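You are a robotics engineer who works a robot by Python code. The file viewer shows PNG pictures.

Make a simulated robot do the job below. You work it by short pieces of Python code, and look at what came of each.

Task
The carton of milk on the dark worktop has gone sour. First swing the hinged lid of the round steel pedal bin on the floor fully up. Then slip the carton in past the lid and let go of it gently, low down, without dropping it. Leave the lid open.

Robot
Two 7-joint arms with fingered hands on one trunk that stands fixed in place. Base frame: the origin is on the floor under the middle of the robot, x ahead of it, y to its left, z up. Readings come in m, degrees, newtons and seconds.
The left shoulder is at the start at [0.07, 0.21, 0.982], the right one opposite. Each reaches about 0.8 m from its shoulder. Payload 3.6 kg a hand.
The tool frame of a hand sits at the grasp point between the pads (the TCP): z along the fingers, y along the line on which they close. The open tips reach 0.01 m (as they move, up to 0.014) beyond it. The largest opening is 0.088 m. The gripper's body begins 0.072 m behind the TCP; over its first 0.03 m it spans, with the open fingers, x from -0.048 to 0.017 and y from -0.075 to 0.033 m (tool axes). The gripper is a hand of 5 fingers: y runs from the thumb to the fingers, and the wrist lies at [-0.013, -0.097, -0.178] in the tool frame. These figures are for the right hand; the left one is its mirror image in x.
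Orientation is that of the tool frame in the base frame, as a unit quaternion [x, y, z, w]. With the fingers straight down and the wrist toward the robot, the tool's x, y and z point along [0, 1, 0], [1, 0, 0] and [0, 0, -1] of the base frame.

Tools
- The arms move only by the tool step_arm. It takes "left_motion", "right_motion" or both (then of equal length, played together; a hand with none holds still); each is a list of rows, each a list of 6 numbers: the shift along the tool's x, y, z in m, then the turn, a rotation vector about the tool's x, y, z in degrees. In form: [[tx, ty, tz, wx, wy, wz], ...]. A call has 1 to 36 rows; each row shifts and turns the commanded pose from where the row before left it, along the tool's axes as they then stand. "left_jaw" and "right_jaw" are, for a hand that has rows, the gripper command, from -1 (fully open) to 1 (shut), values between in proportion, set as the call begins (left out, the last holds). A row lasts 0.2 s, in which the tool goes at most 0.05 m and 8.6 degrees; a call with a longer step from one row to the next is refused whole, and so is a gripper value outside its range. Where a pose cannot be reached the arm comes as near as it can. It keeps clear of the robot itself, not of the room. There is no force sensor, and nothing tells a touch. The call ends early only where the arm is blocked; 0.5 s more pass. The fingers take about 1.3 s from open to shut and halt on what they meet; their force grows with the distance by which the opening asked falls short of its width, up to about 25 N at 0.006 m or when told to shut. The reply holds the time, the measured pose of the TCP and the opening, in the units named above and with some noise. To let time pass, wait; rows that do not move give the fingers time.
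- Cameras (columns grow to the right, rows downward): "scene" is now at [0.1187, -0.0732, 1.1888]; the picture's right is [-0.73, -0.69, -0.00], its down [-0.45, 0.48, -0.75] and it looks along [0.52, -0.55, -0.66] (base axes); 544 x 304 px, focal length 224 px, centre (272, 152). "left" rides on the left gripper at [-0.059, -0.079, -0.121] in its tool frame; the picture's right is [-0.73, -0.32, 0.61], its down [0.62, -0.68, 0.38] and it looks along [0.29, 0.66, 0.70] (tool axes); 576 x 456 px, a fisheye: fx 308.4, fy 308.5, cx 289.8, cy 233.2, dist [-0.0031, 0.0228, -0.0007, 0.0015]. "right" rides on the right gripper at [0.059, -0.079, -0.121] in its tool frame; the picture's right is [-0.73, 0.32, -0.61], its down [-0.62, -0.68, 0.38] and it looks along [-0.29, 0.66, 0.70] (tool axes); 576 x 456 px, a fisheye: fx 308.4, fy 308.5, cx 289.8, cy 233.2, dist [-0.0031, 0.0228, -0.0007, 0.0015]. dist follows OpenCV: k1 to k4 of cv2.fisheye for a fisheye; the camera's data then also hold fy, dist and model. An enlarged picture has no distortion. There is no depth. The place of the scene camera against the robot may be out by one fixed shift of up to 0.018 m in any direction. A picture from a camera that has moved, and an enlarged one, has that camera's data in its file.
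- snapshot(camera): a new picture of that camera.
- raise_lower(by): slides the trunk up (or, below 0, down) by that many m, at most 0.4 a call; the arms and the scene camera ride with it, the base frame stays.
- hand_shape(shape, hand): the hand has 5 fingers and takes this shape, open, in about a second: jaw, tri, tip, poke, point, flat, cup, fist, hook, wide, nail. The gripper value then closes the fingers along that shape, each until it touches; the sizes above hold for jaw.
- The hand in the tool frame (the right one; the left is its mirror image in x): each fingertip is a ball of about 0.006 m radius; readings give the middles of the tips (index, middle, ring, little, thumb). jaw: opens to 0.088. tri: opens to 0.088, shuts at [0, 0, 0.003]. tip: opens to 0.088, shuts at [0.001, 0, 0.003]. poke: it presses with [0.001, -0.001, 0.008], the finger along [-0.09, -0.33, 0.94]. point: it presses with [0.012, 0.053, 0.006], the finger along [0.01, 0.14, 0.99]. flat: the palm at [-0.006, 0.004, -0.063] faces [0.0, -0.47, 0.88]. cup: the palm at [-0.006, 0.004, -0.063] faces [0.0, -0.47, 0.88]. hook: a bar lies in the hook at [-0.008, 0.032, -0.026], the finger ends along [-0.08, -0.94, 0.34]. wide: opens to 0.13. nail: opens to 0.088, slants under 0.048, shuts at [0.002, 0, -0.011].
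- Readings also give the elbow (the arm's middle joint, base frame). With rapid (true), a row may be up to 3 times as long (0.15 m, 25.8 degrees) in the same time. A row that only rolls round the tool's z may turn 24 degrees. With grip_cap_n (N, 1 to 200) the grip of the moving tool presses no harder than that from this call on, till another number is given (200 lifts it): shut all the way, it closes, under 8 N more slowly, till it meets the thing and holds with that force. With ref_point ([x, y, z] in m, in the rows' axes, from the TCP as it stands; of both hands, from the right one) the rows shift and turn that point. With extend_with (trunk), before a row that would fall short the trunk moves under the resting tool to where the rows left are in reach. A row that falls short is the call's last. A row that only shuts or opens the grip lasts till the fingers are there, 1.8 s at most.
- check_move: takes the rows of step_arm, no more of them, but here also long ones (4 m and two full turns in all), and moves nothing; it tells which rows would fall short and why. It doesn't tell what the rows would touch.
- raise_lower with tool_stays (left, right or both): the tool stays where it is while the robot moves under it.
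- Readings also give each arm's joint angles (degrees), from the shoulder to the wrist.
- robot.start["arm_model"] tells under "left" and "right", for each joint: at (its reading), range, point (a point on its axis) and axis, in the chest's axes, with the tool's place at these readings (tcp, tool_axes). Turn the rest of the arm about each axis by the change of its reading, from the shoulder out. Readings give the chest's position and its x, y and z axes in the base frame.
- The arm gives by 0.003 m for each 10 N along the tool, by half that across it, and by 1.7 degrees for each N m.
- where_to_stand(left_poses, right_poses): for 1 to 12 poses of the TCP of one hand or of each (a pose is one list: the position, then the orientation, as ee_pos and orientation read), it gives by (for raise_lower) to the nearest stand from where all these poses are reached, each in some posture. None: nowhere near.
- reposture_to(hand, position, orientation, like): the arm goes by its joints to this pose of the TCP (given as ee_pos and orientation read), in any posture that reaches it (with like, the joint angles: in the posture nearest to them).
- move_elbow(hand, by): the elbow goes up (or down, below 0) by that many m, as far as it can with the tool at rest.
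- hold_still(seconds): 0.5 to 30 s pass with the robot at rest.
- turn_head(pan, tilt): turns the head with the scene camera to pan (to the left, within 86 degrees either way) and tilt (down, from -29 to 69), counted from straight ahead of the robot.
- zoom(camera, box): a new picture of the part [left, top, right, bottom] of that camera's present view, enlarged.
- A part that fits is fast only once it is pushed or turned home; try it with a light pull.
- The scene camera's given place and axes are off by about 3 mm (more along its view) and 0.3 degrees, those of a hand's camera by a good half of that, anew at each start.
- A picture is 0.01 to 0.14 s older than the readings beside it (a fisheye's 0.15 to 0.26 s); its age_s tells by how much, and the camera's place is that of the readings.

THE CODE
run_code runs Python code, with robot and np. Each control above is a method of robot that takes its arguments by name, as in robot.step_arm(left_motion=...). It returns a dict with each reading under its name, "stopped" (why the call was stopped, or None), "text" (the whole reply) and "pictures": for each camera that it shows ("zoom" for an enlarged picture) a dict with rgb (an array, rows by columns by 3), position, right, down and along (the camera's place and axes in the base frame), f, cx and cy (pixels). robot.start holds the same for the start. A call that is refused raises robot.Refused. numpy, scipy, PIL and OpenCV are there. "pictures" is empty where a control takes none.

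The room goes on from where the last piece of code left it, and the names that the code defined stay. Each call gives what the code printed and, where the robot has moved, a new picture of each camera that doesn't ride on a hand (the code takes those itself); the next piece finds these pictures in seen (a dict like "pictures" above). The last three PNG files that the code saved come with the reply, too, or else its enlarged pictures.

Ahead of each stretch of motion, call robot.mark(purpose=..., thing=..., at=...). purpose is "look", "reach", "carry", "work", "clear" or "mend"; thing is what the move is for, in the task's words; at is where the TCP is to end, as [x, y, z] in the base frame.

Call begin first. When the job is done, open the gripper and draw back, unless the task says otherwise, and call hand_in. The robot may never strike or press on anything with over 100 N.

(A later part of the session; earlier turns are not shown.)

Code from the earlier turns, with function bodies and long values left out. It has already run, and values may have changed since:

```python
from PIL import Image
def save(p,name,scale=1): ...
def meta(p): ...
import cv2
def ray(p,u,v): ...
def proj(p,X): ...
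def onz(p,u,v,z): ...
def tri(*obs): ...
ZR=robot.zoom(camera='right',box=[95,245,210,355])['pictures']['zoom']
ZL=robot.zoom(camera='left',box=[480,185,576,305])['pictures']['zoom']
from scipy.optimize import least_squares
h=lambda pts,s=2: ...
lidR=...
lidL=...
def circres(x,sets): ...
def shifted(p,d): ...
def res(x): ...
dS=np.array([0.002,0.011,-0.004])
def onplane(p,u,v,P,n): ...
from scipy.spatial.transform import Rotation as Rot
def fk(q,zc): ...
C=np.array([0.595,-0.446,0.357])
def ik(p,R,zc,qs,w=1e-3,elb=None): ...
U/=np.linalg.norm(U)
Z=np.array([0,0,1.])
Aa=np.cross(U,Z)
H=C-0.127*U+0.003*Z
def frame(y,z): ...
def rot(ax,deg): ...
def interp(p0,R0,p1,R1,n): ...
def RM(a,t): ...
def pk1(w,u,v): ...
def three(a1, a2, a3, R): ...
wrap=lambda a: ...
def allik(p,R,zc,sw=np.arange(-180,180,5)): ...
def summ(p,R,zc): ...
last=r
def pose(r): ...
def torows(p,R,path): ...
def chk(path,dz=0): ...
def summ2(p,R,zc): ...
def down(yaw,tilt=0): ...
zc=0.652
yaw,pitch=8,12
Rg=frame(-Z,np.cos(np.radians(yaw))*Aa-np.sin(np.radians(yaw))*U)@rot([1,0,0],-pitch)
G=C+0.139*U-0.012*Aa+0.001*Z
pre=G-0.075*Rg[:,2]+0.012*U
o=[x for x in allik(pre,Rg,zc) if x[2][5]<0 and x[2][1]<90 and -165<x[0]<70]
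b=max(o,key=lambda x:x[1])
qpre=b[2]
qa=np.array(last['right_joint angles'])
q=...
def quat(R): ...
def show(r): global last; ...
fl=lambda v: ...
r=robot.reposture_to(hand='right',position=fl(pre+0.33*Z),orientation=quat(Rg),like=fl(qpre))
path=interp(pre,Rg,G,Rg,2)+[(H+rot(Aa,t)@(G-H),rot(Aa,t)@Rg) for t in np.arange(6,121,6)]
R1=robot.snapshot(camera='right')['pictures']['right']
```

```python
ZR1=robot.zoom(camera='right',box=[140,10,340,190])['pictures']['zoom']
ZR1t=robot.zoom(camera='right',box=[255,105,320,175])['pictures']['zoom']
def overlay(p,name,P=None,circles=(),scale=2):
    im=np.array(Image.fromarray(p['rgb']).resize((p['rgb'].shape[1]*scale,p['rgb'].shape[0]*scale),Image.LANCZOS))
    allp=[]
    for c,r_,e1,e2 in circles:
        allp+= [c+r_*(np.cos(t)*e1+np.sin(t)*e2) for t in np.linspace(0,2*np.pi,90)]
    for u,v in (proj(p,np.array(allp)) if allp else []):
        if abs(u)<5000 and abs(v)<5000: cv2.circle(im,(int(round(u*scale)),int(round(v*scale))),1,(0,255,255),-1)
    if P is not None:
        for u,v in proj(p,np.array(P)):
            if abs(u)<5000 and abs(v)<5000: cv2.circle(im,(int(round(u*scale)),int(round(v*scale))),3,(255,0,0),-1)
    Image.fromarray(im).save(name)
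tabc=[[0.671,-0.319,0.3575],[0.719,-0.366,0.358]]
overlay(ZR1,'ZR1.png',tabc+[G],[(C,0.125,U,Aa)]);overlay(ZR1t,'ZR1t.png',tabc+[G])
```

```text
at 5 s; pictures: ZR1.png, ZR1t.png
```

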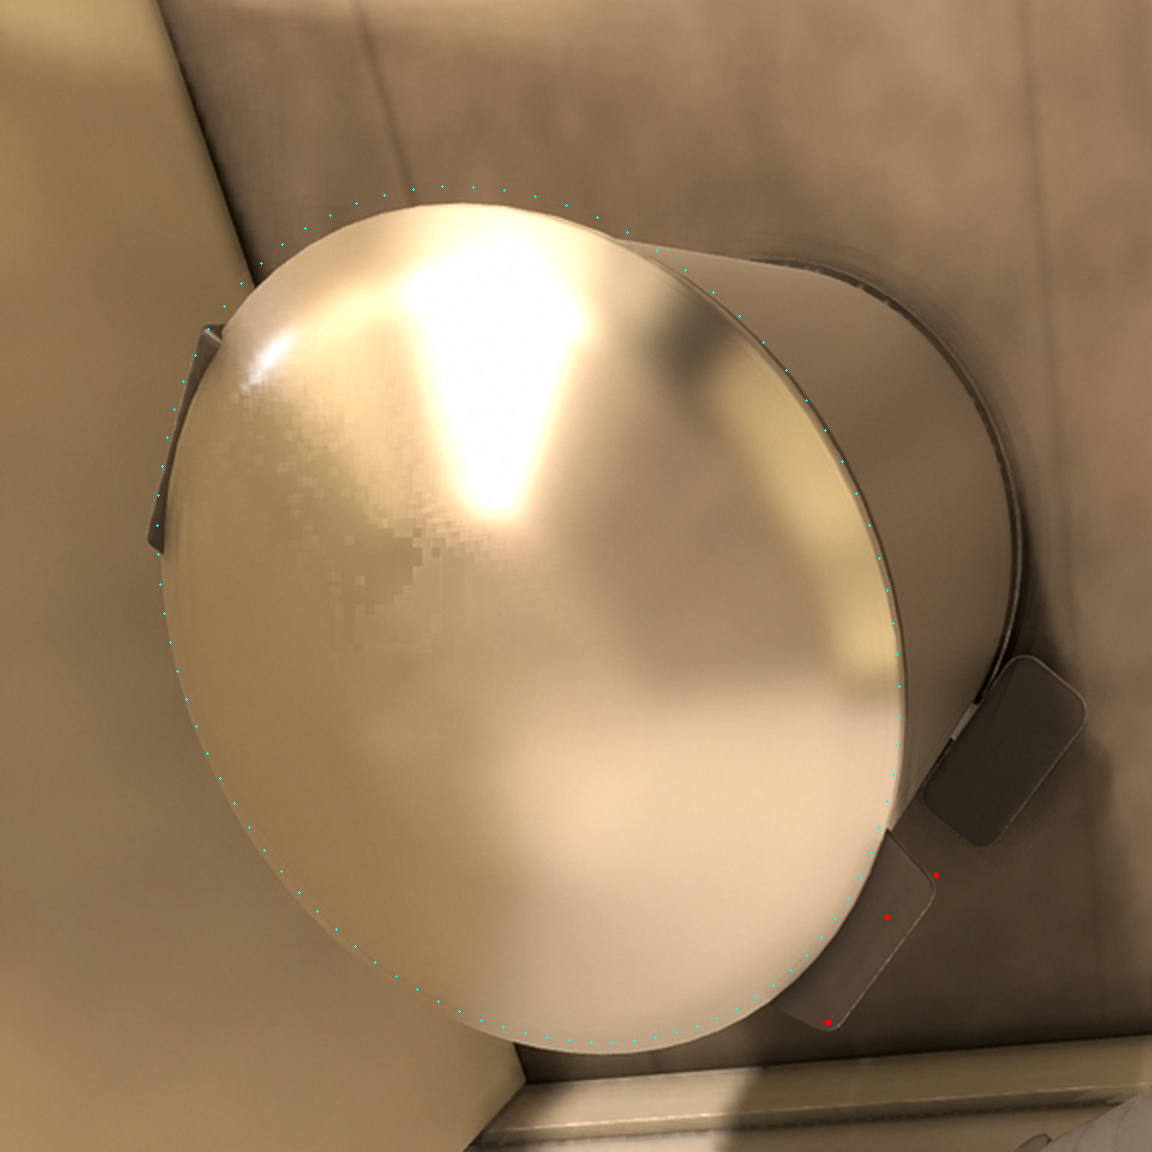

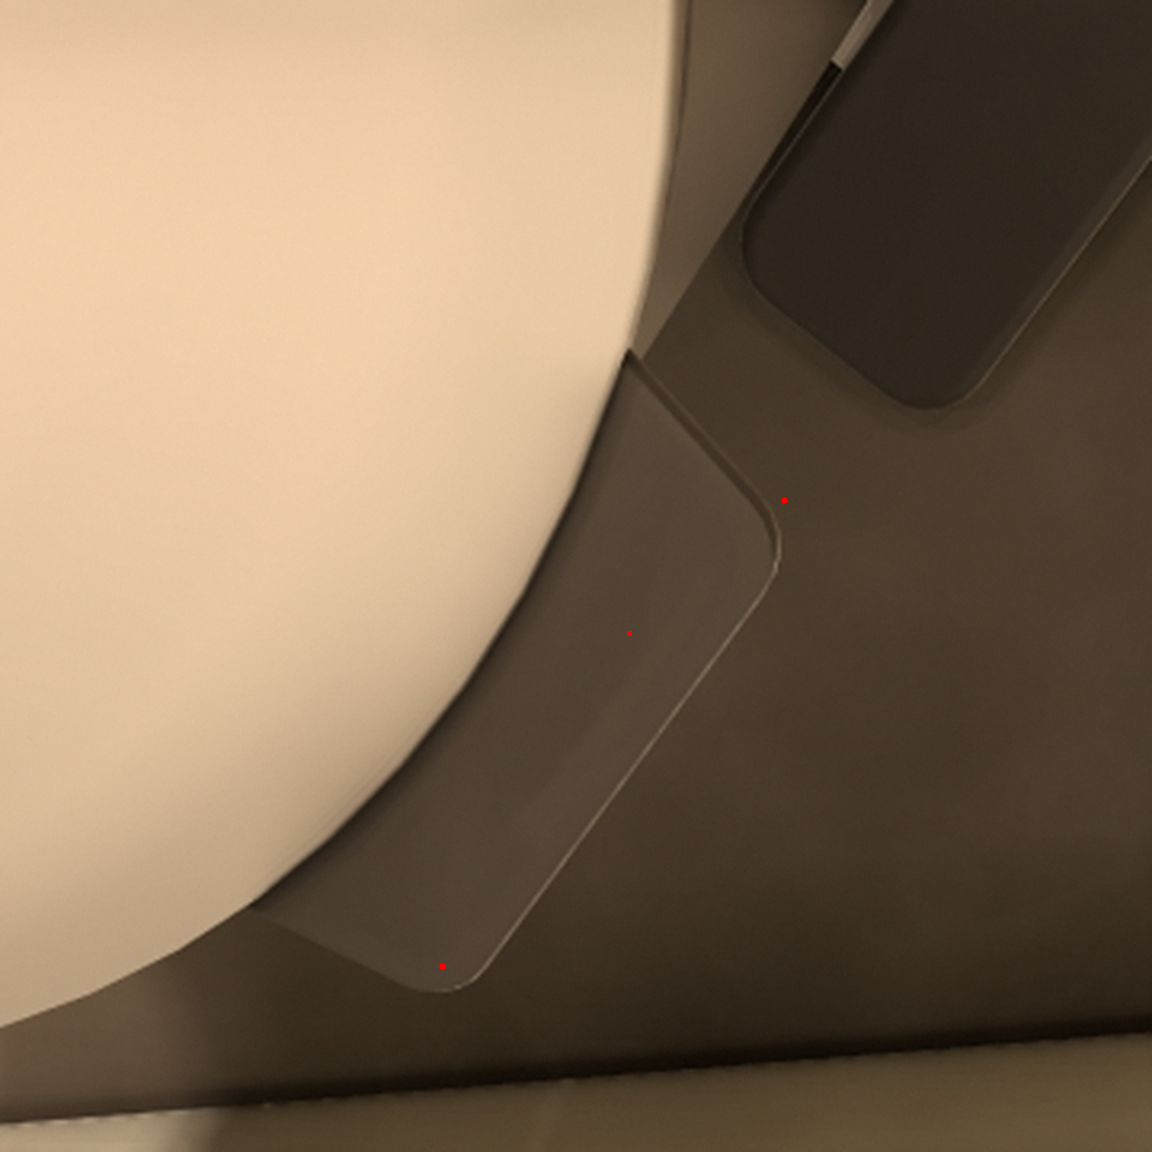

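```python
robot.mark(purpose='reach',thing='hinged lid of the pedal bin',at=fl(G))
r=robot.raise_lower(by=-0.33);show(r)
R2=robot.snapshot(camera='right')['pictures']['right']
uv=proj(R2,G)[0];print(uv)
ZR2=robot.zoom(camera='right',box=[int(uv[0]-75),int(uv[1]-75),int(uv[0]+75),int(uv[1]+75)])['pictures']['zoom']
overlay(R2,'R2.png',tabc+[G],[(C,0.125,U,Aa)]);overlay(ZR2,'ZR2.png',tabc+[G])
```

```text
stopped None t 10.1 pos [0.6451, -0.2715, 0.374] w 0.0876 q [97.6, 18.9, -133.8, 72.9, 67.7, -66.9, -60.9] elb [0.3662, -0.2873, 0.6684] chest [0.0022, -0.0002, 0.6503]
[204.06  309.472]
at 10 s; pictures: scene, R2.png, ZR2.png
```

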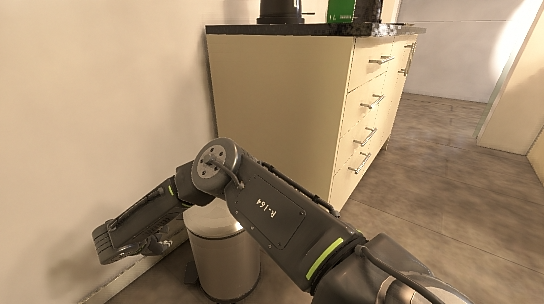

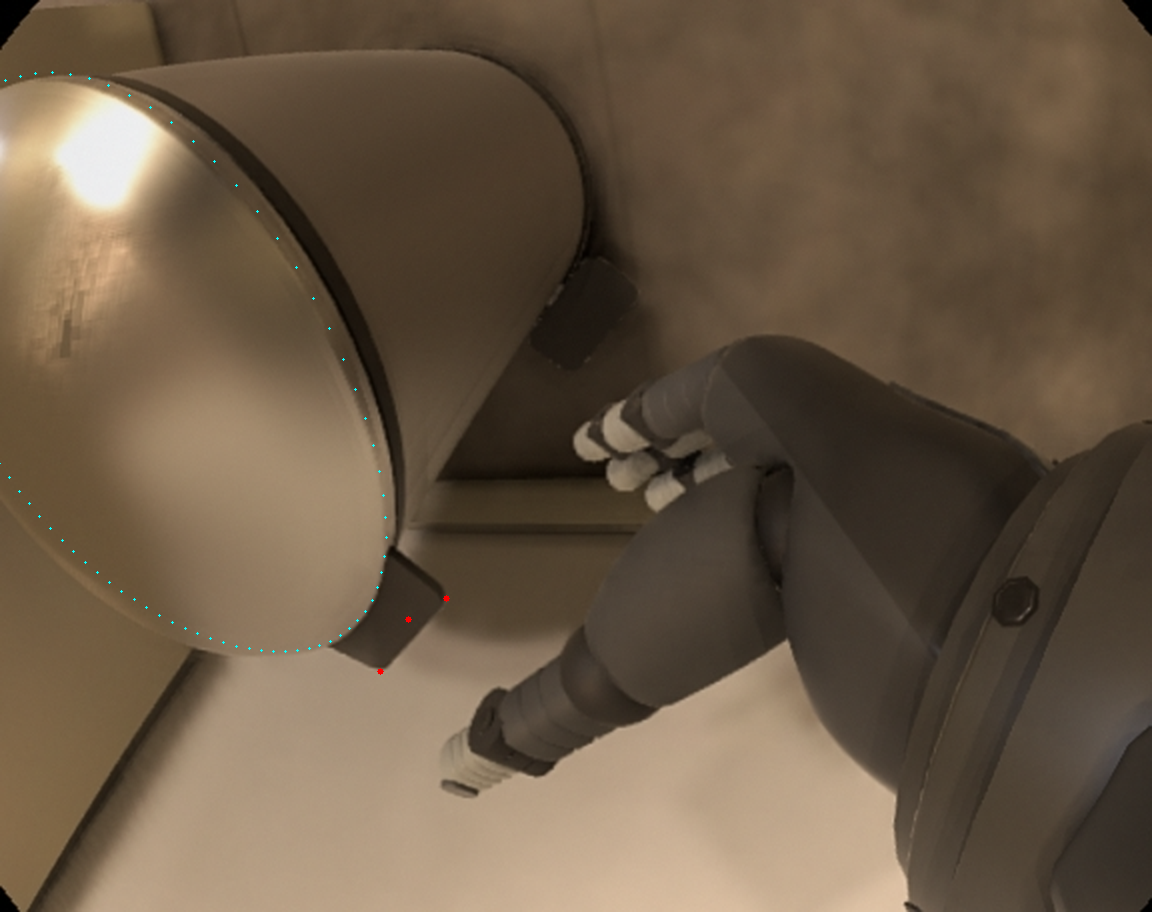

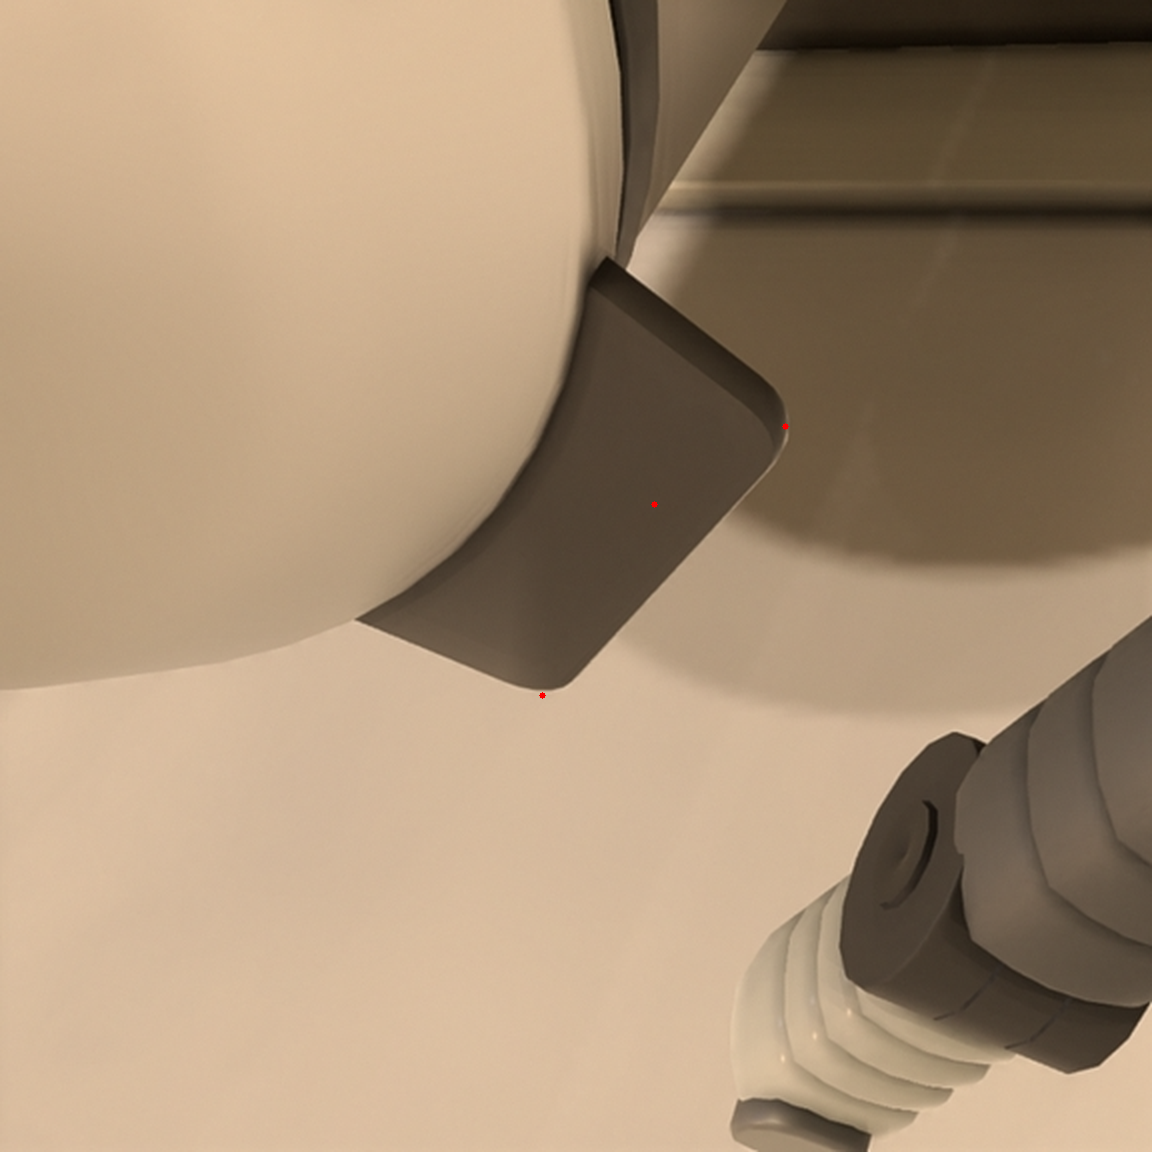

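```python
c1=tri((ZR2,793.8/2,442/2),(ZR1t,793.9/2,548.4/2));c2=tri((ZR2,554.5/2,700/2),(ZR1t,458.4/2,1008.3/2));c3=tri((ZR2,592/2,288/2),(ZR1t,627/2,362/2))
np.set_printoptions(precision=4)
print(c1,c2,c3)
print(tri((ZR2,793.8/2,442/2),(ZR1t,793.9/2,548.4/2),(ZR,545/2,128/2)),tri((ZR2,554.5/2,700/2),(ZR1t,458.4/2,1008.3/2),(ZR,734/2,112/2)))
print('thick',onplane(ZR2,608/2,257/2,c3[0],Aa),c3[0])
lid1=h([(460,203),(350,222),(257,286),(200,375),(163,553),(185,700),(260,850),(380,968),(513,1042),(610,1053),(700,1038),(777,1000),(850,912),(887,830),(902,690),(880,550),(810,405),(720,300),(615,240)])
s=least_squares(circres,[.595,-.445,.356,.125],args=([(ZR1,lid1),(ZR,lidR)],));print(s.x,np.std(s.fun))
s=least_squares(circres,[.595,-.445,.356,.125],args=([(ZR1,lid1),(ZR,lidR),(ZL,lidL)],));print(s.x,np.std(s.fun))
for z in (0.35,0.355,0.36):
    s=least_squares(lambda x:circres([x[0],x[1],z,x[2]],[(ZR1,lid1)]),[.595,-.445,.125]);print(z,s.x,np.std(s.fun))
print('hinge ends',tri((ZR1,153/2,545/2),(ZR,857/2,778/2)),tri((ZR1,213/2,337/2),(ZR,668/2,830/2)))
```

```text
(array([ 0.6765, -0.3198,  0.3551]), [0.0008167668004599568, 0.0008167668004601354]) (array([ 0.7248, -0.3669,  0.3553]), [0.0011811361475151873, 0.0011811361475151188]) (array([ 0.6549, -0.3346,  0.3554]), [0.0009304887731065693, 0.0009304887731066334])
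(array([ 0.6749, -0.3189,  0.3565]), [0.0007410678983176742, 0.0015403005109010826, 0.0012398656871190623]) (array([ 0.7243, -0.3668,  0.3554]), [0.000984972904136254, 0.0014176278324336746, 0.0005702347238912549])
thick [ 0.6541 -0.3355  0.3512] [ 0.6549 -0.3346  0.3554]
[ 0.5985 -0.4461  0.3551  0.1258] 0.000984184235111179
[ 0.5967 -0.4459  0.3547  0.1257] 0.0023778116200923968
0.35 [ 0.5999 -0.4487  0.1276] 0.0007796888789284853
0.355 [ 0.5992 -0.4463  0.1262] 0.0007711732729987464
0.36 [ 0.5985 -0.4439  0.1249] 0.0007626576670692795
hinge ends (array([ 0.5367, -0.5548,  0.3614]), [0.0011681995349980794, 0.0011681995349980291]) (array([ 0.4901, -0.5085,  0.36  ]), [0.001051615678398911, 0.0010516156783988945])
at 10 s; pictures: none, as the robot has not moved
```

```python
C=np.array([0.5985,-0.446,0.3553]);U=np.array([0.700,0.714,0]);U/=np.linalg.norm(U);Aa=np.cross(U,Z)
H=C-0.122*U;H[2]=0.356
G=C+0.138*U-0.019*Aa;G[2]=0.3535
Rg=frame(-Z,np.cos(np.radians(8))*Aa-np.sin(np.radians(8))*U)@rot([1,0,0],-12)
cmd=pose(last)
def go(path,jaw=None,frm=None,**kw):
    global cmd
    p,R=frm if frm is not None else cmd
    rows=torows(p,R,path)
    a=dict(right_motion=rows,**kw)
    if jaw is not None: a['right_jaw']=jaw
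    r=robot.step_arm(**a);cmd=path[-1];show(r)
    pm,Rm=pose(r);print('err',pm-cmd[0],np.degrees(Rot.from_matrix(Rm@cmd[1].T).as_rotvec()).round(1))
    return r
def ease(p0,R0,p1,R1,ss):
    rv=Rot.from_matrix(R1@R0.T).as_rotvec()
    return [(p0+(p1-p0)*k,Rot.from_rotvec(rv*k).as_matrix()@R0) for k in ss]
robot.mark(purpose='reach',thing='hinged lid of the pedal bin',at=fl(G))
r=go(ease(*cmd,G,Rg,[0.25,0.55,0.8,0.94,1]),jaw=0.2)
R3=robot.snapshot(camera='right')['pictures']['right']
uv=proj(R3,G)[0];print(uv)
ZR3=robot.zoom(camera='right',box=[int(uv[0]-85),int(uv[1]-85),int(uv[0]+85),int(uv[1]+85)])['pictures']['zoom']
tabc=[[0.676,-0.3195,0.3553],[0.7245,-0.367,0.3553],[0.6549,-0.3346,0.3554]]
overlay(ZR3,'ZR3.png',tabc+[G]);print(r['right_fingertips'])
```

```text
stopped None t 11.7 pos [0.683, -0.3344, 0.3548] w 0.0306 q [87.6, 23.1, -123.5, 57.2, 61.4, -63.2, -74.7] elb [0.3621, -0.3066, 0.6269] chest [0.0008, -0.0009, 0.6513]
err [ 0.0015 -0.0002  0.0013] [-0.2  0.   0.4]
[277.749  287.0756]
[[0.0055, 0.0168, 0.0017], [-0.0088, 0.022, 0.0028], [-0.0234, 0.0243, 0.0001], [-0.0363, 0.026, -0.0096], [0.001, -0.011, 0.0004]]
at 12 s; pictures: scene, ZR3.png
```

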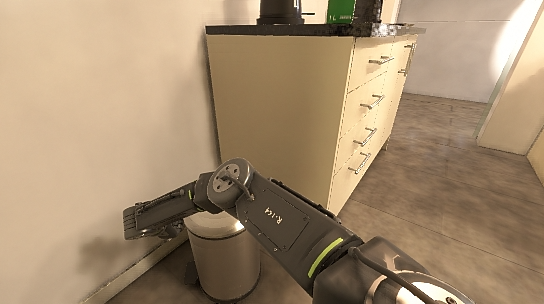

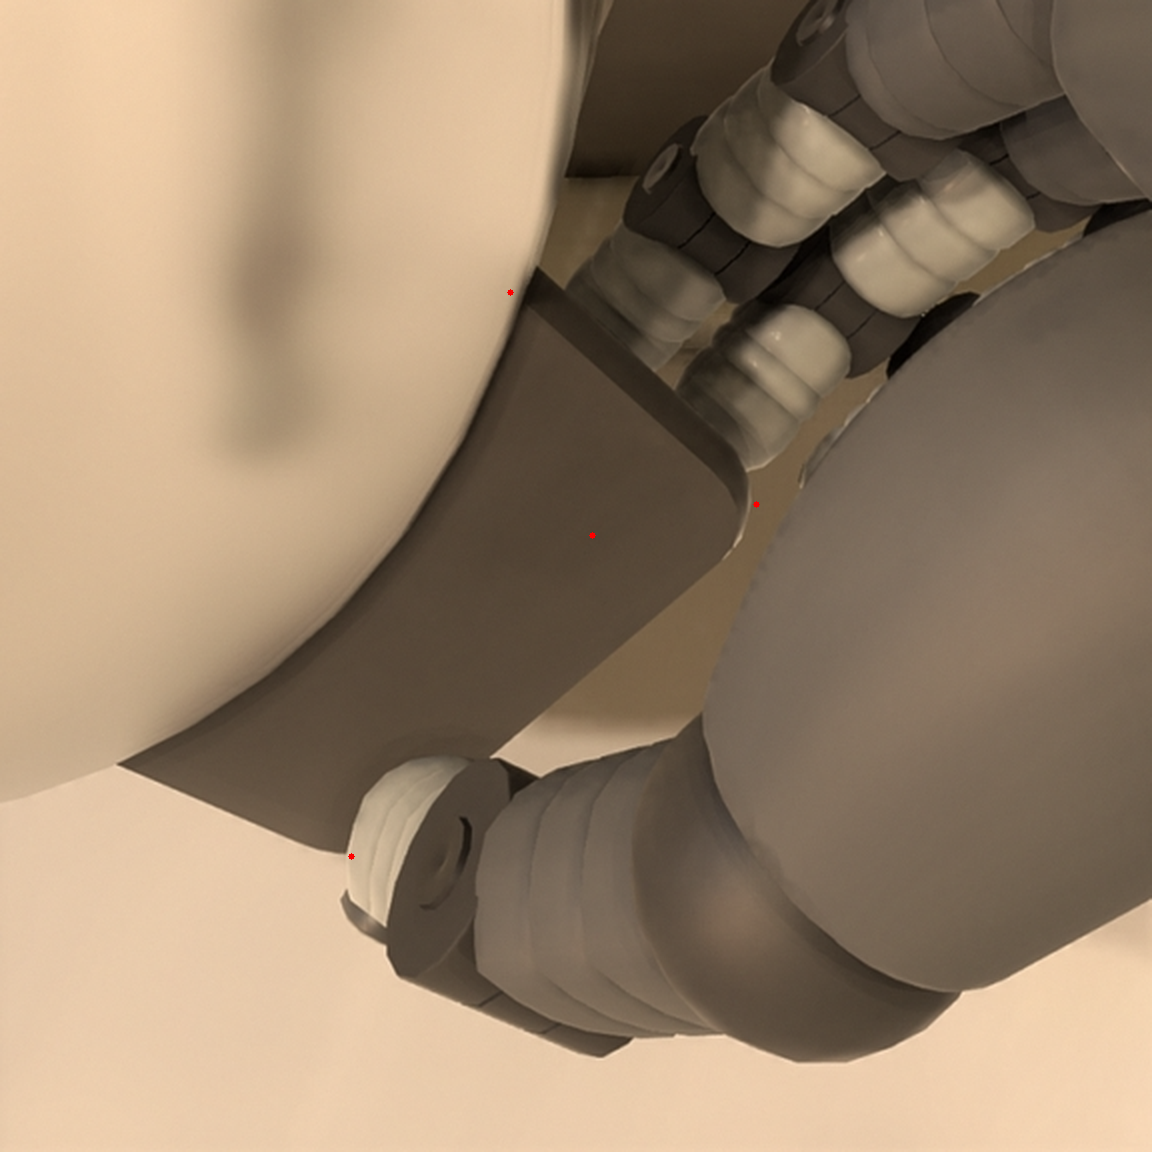

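```python
robot.mark(purpose='reach',thing='hinged lid of the pedal bin',at=fl(G))
r=go([cmd],jaw=1,grip_cap_n=8)
print(r['right_fingertips']);print(r['text'][-400:])
R4=robot.snapshot(camera='right')['pictures']['right']
BOX=[192,202,362,372]
ZR4=robot.zoom(camera='right',box=BOX)['pictures']['zoom']
overlay(ZR4,'ZR4.png',tabc+[G])
```

```text
stopped None t 13.5 pos [0.6832, -0.3343, 0.3546] w 0.0007 q [87.6, 23.1, -123.6, 57.2, 61.4, -63.2, -74.7] elb [0.3621, -0.3066, 0.6269] chest [0.0009, -0.001, 0.6512]
err [ 0.0017 -0.0001  0.0011] [-0.2  0.   0.4]
[[0.0057, 0.0062, 0.0043], [-0.0105, 0.0062, 0.0033], [-0.0228, -0.0005, 0.0017], [-0.0363, 0.0021, -0.0101], [0.0002, -0.006, 0.0025]]
-0.0101], [0.0002, -0.006, 0.0025]]
right_joint angles: [87.6, 23.1, -123.6, 57.2, 61.4, -63.2, -74.7]
right_elbow: [0.3621, -0.3066, 0.6269]
right joints allow a turn about the tool's z of: [180.0, -30.0]
trunk travel left (down, up): [-0.187, 0.753]
chest position: [0.0009, -0.001, 0.6512]
chest axes: [[1.0, 0.0, -0.0029], [0.0, 1.0, 0.0009], [0.0029, -0.0009, 1.0]]
head pan, tilt: [-54.0, 28.1]
at 13 s; pictures: scene, ZR4.png
```

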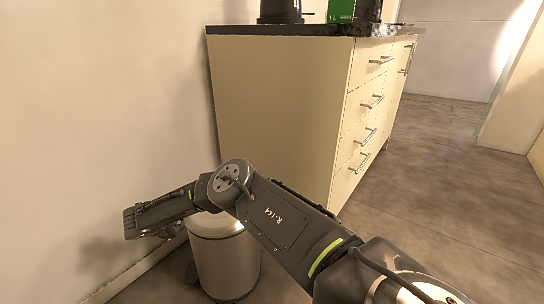

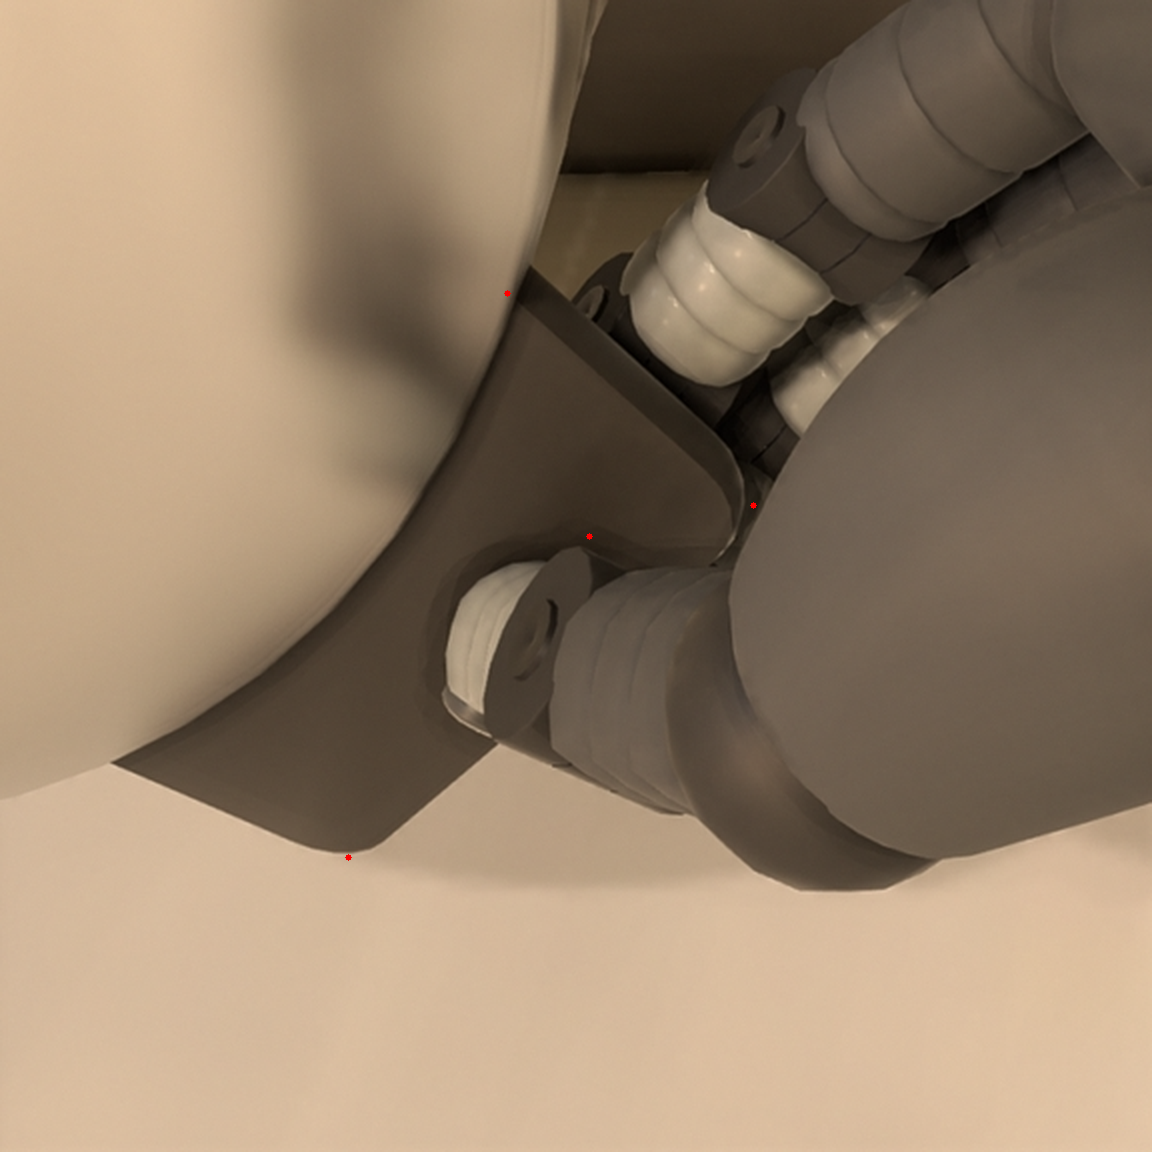

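```python
cmd=pose(last);Gp,GR=cmd
arc=lambda t:(H+rot(Aa,t)@(Gp-H),rot(Aa,t)@GR)
print(robot.check_move(right_motion=torows(*cmd,[arc(t) for t in np.arange(5,116,5)]))['text'][:300])
robot.mark(purpose='work',thing='hinged lid of the pedal bin',at=fl(arc(100)[0]))
r=go([arc(t) for t in (1.5,4.5,9,14,19,24,29,34,39,44,48,50)])
print(r['right_fingertips'])
R5=robot.snapshot(camera='right')['pictures']['right']
ZR5=robot.zoom(camera='right',box=BOX)['pictures']['zoom']
lidpt=lambda P,t:[H+rot(Aa,t)@(np.array(x)-H) for x in P]
overlay(ZR5,'ZR5.png',lidpt(tabc+[G],50));overlay(R5,'R5.png',None,[(C,0.125,U,Aa),(C*[1,1,0],0.125,U,Aa)])
```

```text
every row is in reach
right fingertips at the last pose, as now bent (base frame): [[0.428, -0.592, 0.589], [0.424, -0.596, 0.603], [0.417, -0.606, 0.612], [0.405, -0.604, 0.625], [0.419, -0.603, 0.588]]
stopped None t 16.7 pos [0.6158, -0.4007, 0.5545] w 0.0006 q [107.5, 70.9, -108.8, 106.6, 47.5, -47.8, -53.4] elb [0.191, -0.4892, 0.6793] chest [0.0002, -0.0018, 0.6514]
err [-0.0029 -0.0006 -0.0006] [ 0.3 -0.5 -0.2]
[[0.0064, 0.0066, 0.004], [-0.0091, 0.0065, 0.003], [-0.0228, -0.0005, 0.0017], [-0.0363, 0.0021, -0.0101], [0.0004, -0.0061, 0.0022]]
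at 17 s; pictures: scene, ZR5.png, R5.png
```

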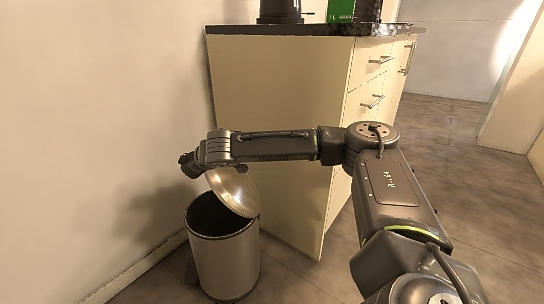

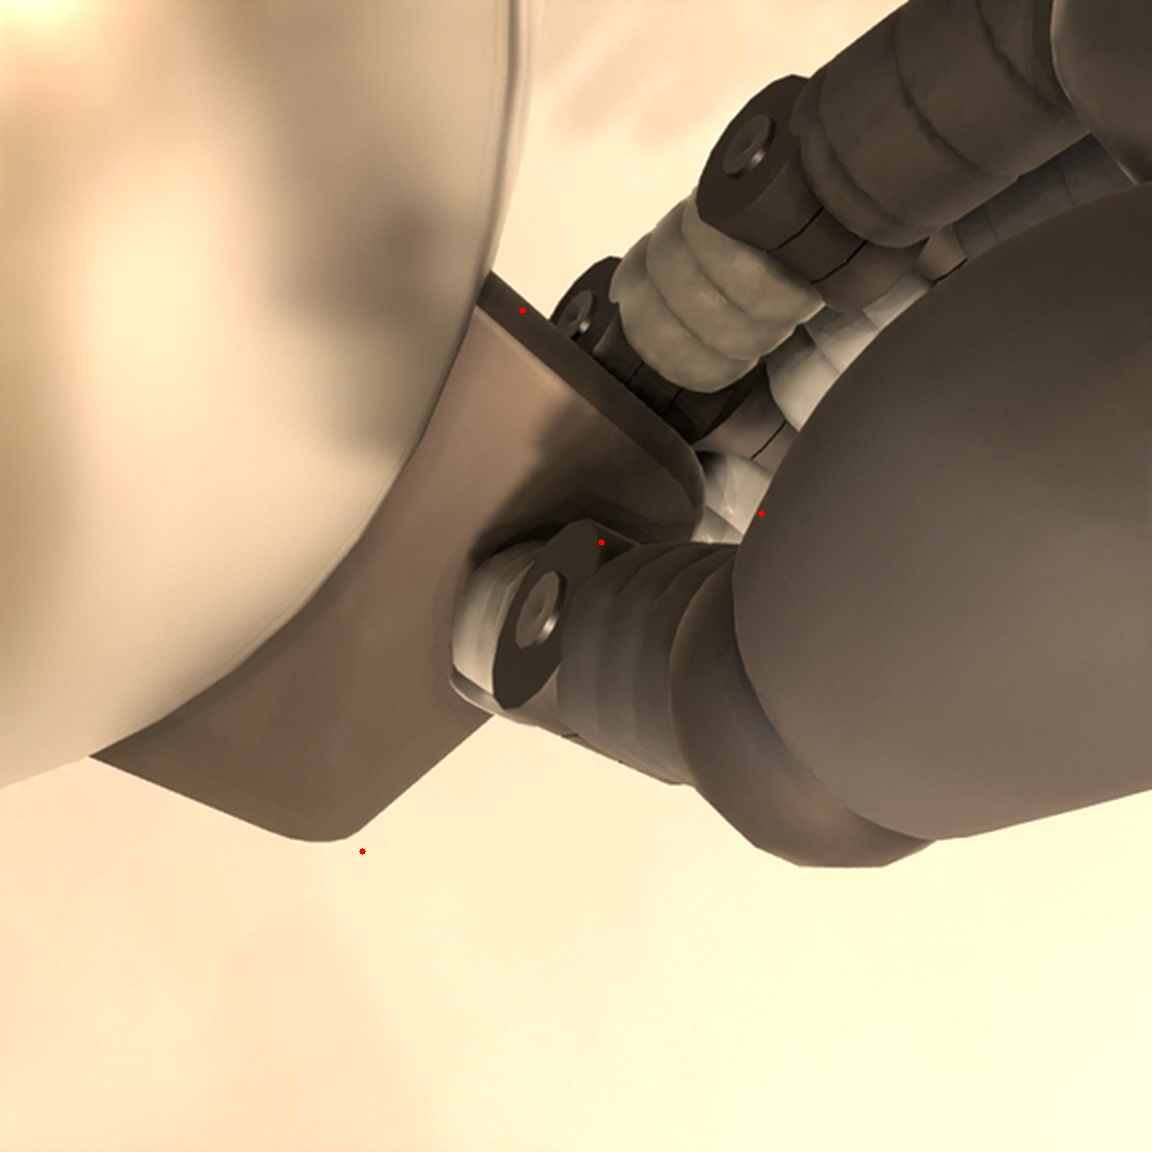

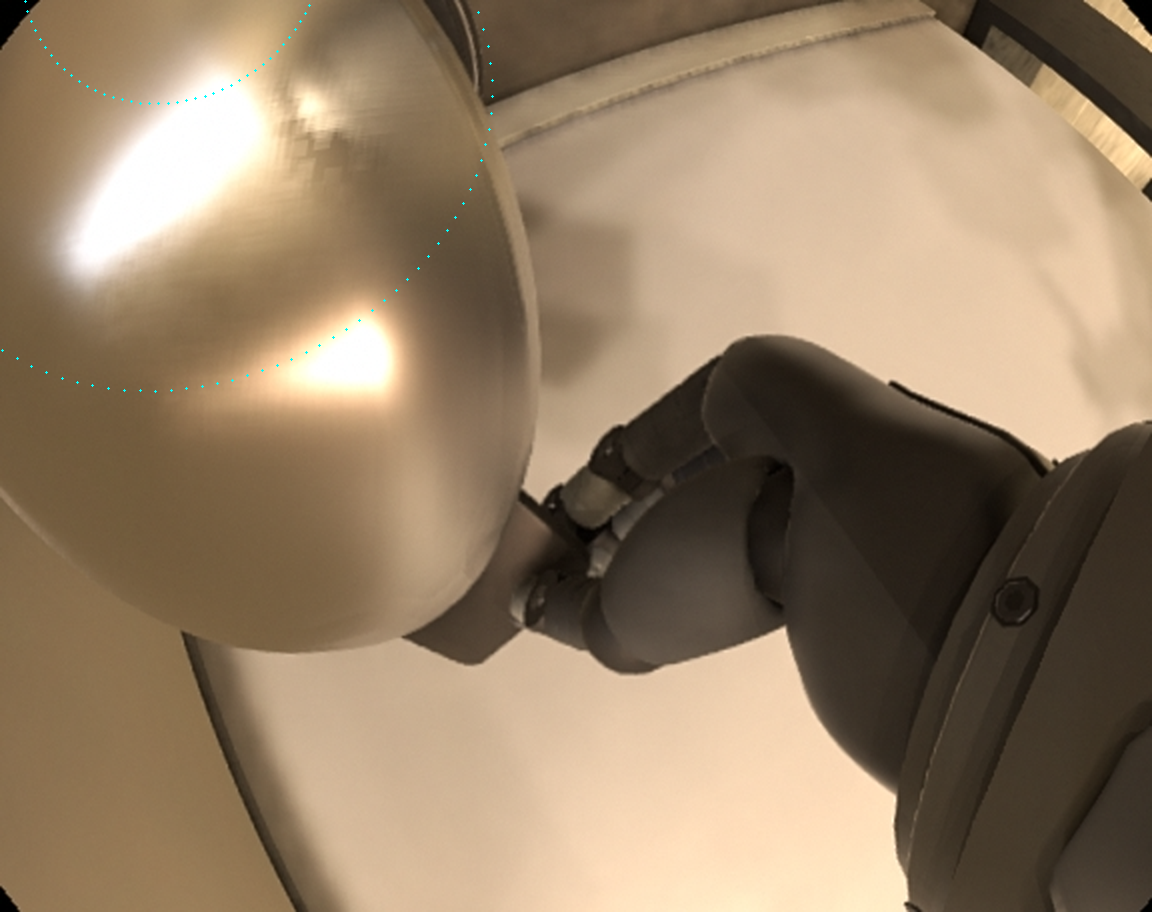

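```python
def lidcoord(P,t,Hh=None):
    Hh=H if Hh is None else Hh
    d=rot(Aa,-t)@(P-Hh);return np.array([d@U,d@Aa,d@Z])
def onlid(p,u,v,t,Hh=None):
    Hh=H if Hh is None else Hh
    return lidcoord(onplane(p,u/2,v/2,Hh+rot(Aa,t)@(np.array([0,0,0.3553-Hh[2]])),rot(Aa,t)@Z),t,Hh)
print('t0',[onlid(ZR4,u,v,0) for u,v in [(515,298),(112,762),(385,838),(490,748)]])
for t in (50,50.4):
  print('t',t,[onlid(ZR5,u,v,t) for u,v in [(476,304),(89,756),(362,827),(490,717)]])
print('tcp',lidcoord(Gp,0),lidcoord(pose(last)[0],50))
S5=robot.zoom(camera='scene',box=[175,150,275,260])['pictures']['zoom']
S5b=robot.zoom(camera='scene',box=[235,195,275,235])['pictures']['zoom']
overlay(shifted(S5,dS),'S5.png',[H+0.033*Aa,H-0.033*Aa],[(C-0.004*Z,0.125,U,Aa)]);overlay(shifted(S5b,dS),'S5b.png',[H+0.033*Aa,H-0.033*Aa],[(C-0.004*Z,0.125,U,Aa)])
```

```text
t0 [array([ 0.2417, -0.0377, -0.0007]), array([ 0.2427,  0.0403, -0.0007]), array([ 0.2677,  0.0289, -0.0007]), array([ 0.2677,  0.0088, -0.0007])]
t 50 [array([ 0.2381, -0.0356, -0.0007]), array([ 0.2393,  0.0434, -0.0007]), array([ 0.2647,  0.0311, -0.0007]), array([ 0.2647,  0.006 , -0.0007])]
t 50.4 [array([ 0.2377, -0.0371, -0.0007]), array([ 0.2389,  0.0406, -0.0007]), array([ 0.2638,  0.0282, -0.0007]), array([ 0.2638,  0.0036, -0.0007])]
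tcp [ 0.2611 -0.0177 -0.0014] [ 0.2591 -0.0194  0.0001]
at 17 s; pictures: S5.png, S5b.png
```

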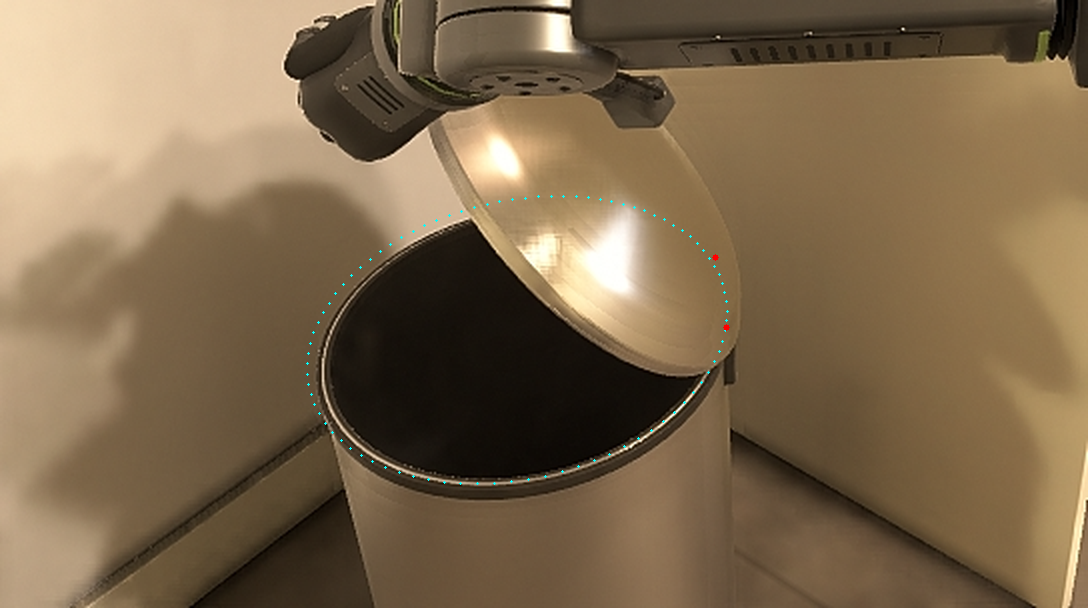

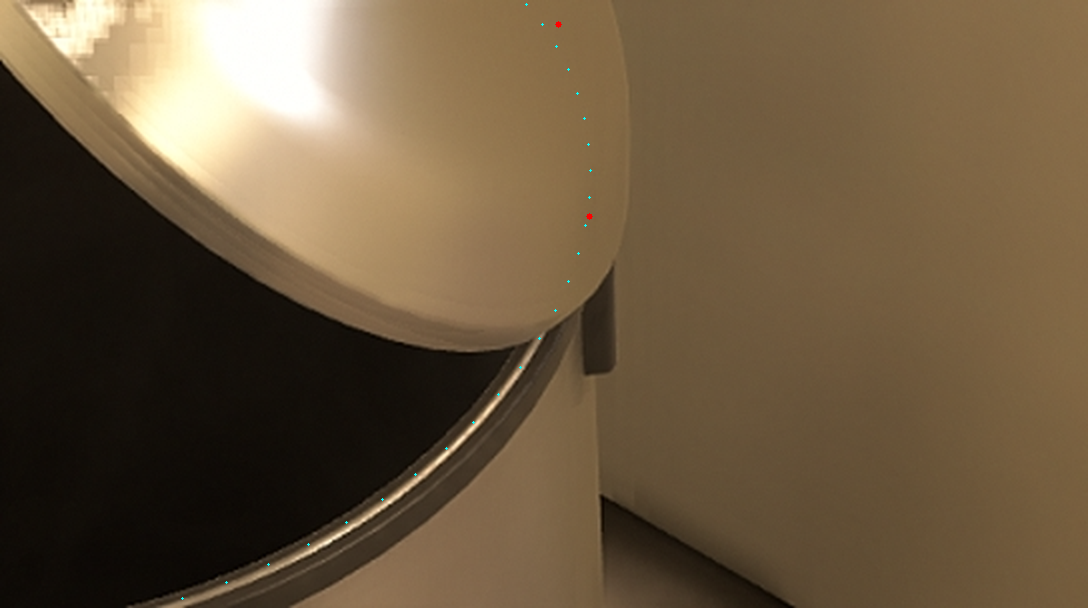

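```python
H2=H-0.005*Z
cmd=pose(last);Gp2,GR2=cmd
arc2=lambda t,dr=0:(H2+rot(Aa,t-50.4)@(Gp2-H2)*(1+dr/0.26),rot(Aa,t-50.4)@GR2)
robot.mark(purpose='work',thing='hinged lid of the pedal bin',at=fl(arc2(100)[0]))
r=go([arc2(t) for t in (52.5,56,61,66,71,76,80,82)])
print(r['right_fingertips'])
def lidlook(n,t):
    ZR_=robot.zoom(camera='right',box=BOX)['pictures']['zoom']
    overlay(ZR_,f'ZR{n}.png',[H2+rot(Aa,t)@(np.array(x)-H2) for x in tabc+[G]])
    S_=robot.zoom(camera='scene',box=[150,130,330,304])['pictures']['zoom']
    Rl=rot(Aa,t)
    overlay(shifted(S_,dS),f'S{n}.png',None,[(C-0.004*Z,0.125,U,Aa),(H2+Rl@(C-0.004*Z-H2),0.125,Rl@U,Aa)],scale=3)
    return ZR_,S_
ZR6,S6=lidlook(6,82)
```

```text
stopped None t 18.8 pos [0.524, -0.4926, 0.6124] w 0.0 q [110.5, 101.9, -104.2, 115.4, 59.0, -21.1, -59.7] elb [0.0412, -0.5154, 0.6291] chest [0.0013, -0.0001, 0.649]
err [0.0001 0.0019 0.0009] [-0.2  0.3 -0.1]
[[0.006, 0.0068, 0.0042], [-0.0091, 0.0065, 0.003], [-0.0228, -0.0005, 0.0017], [-0.0363, 0.0021, -0.0101], [0.0012, -0.0056, 0.0025]]
at 19 s; pictures: scene, ZR6.png, S6.png
```

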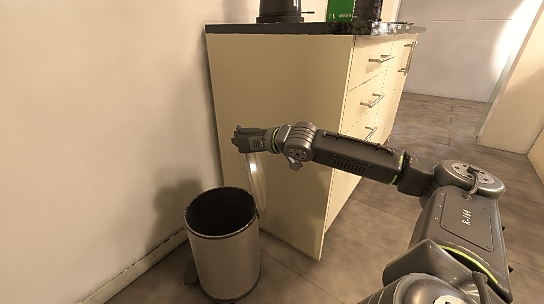

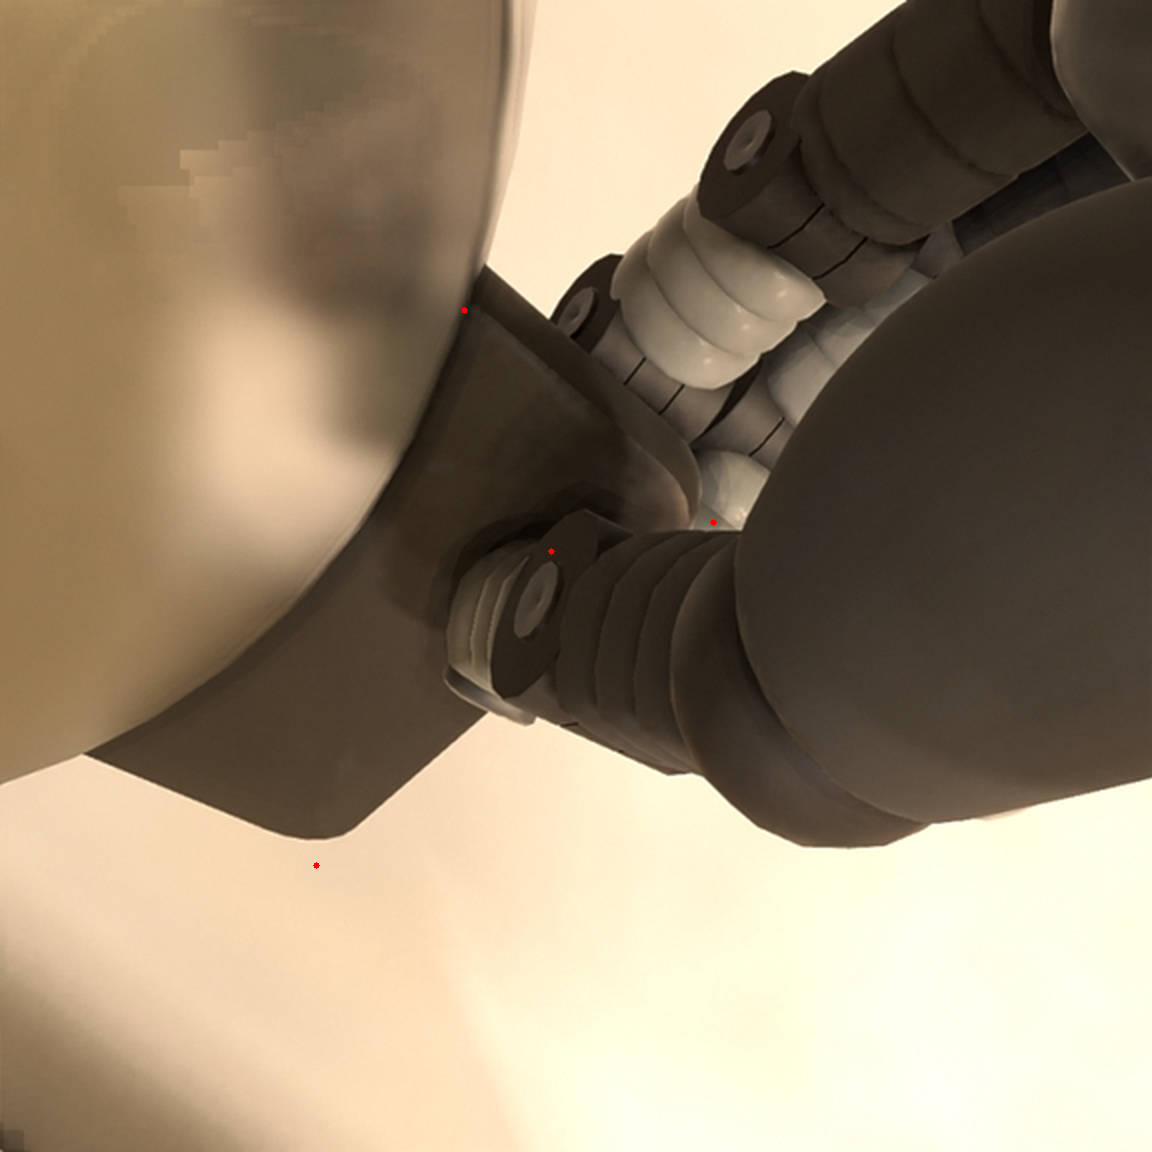

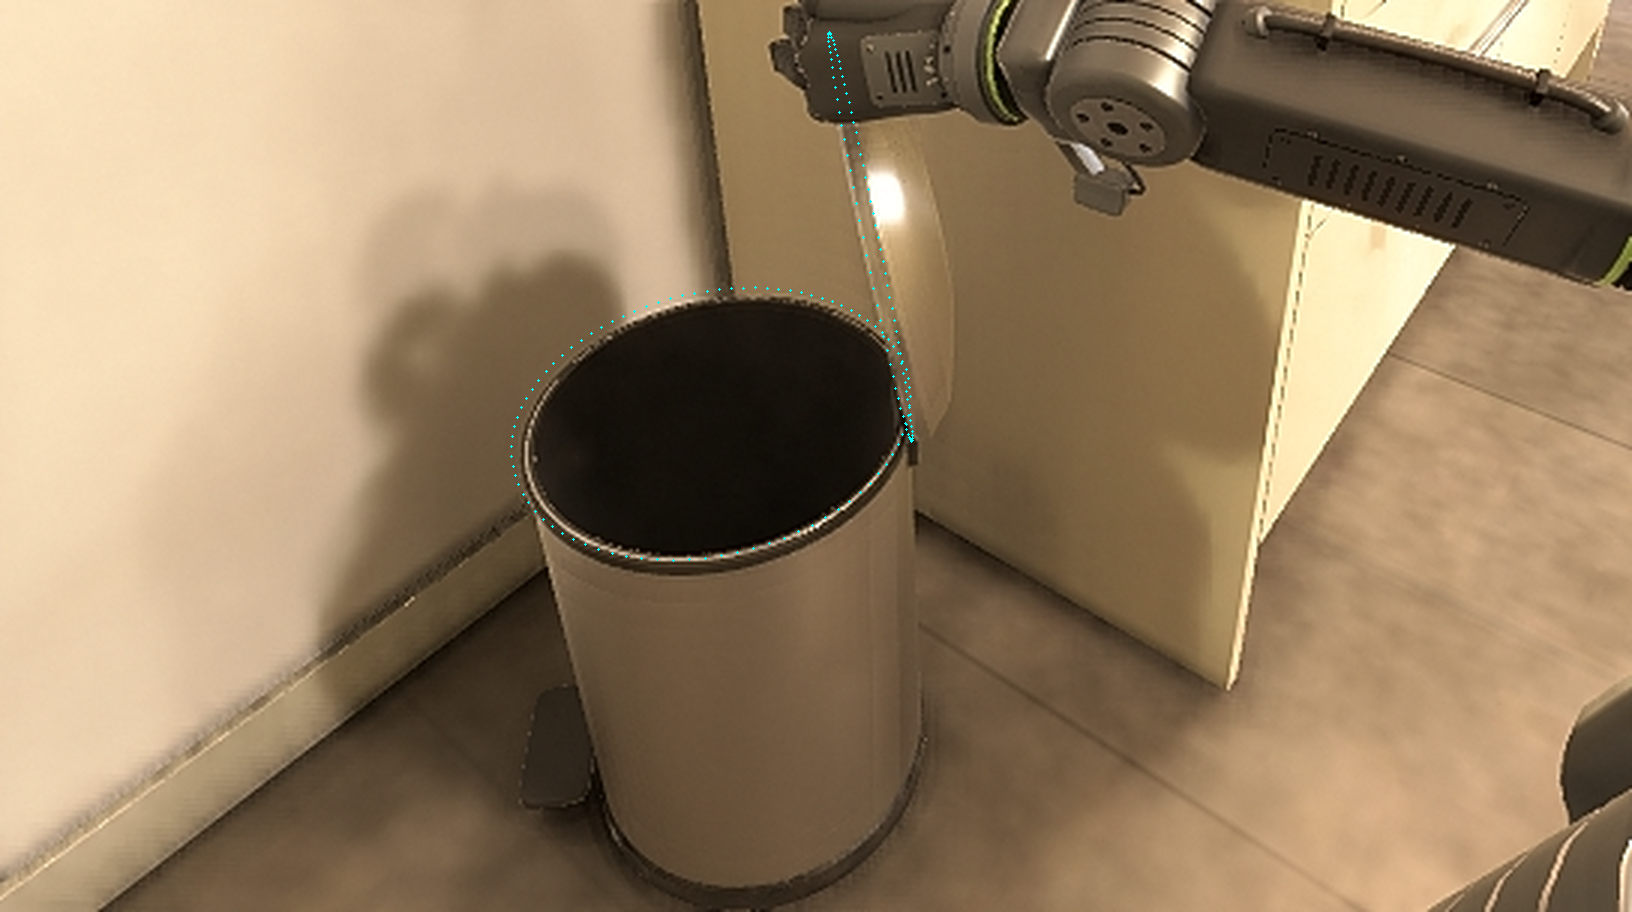

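```python
r=go([arc2(t,-0.0005) for t in (84,87,89.5,91)])
print(r['right_fingertips'])
ZR7,S7=lidlook(7,91)
def shiftof(a,b,box):
    g=lambda p:cv2.GaussianBlur(cv2.cvtColor(p['rgb'],cv2.COLOR_RGB2GRAY).astype(np.float32),(0,0),1)[box[1]:box[3],box[0]:box[2]]
    W=np.eye(2,3,dtype=np.float32)
    _,W=cv2.findTransformECC(g(a),g(b),W,cv2.MOTION_TRANSLATION);return W[:,2]
def binmove(a,b): print('rim',shiftof(a,b,(165,105,235,195)),'base',shiftof(a,b,(165,220,240,300)),'cab',shiftof(a,b,(380,180,440,245)))
binmove(S6,S7)
```

```text
stopped None t 20.0 pos [0.4953, -0.5236, 0.6144] w 0.0 q [107.4, 108.8, -103.6, 114.3, 76.9, -9.6, -74.6] elb [0.0039, -0.5075, 0.6241] chest [0.0009, -0.0015, 0.6521]
err [0.0002 0.0003 0.0011] [-0.2  0.4 -0.2]
[[0.006, 0.0068, 0.0042], [-0.0091, 0.0065, 0.003], [-0.0228, -0.0005, 0.0017], [-0.0363, 0.0021, -0.0101], [0.0012, -0.0056, 0.0025]]
rim [0.6259 1.4068] base [0.3849 0.5567] cab [-0.0821  0.9405]
at 20 s; pictures: scene, ZR7.png, S7.png
```

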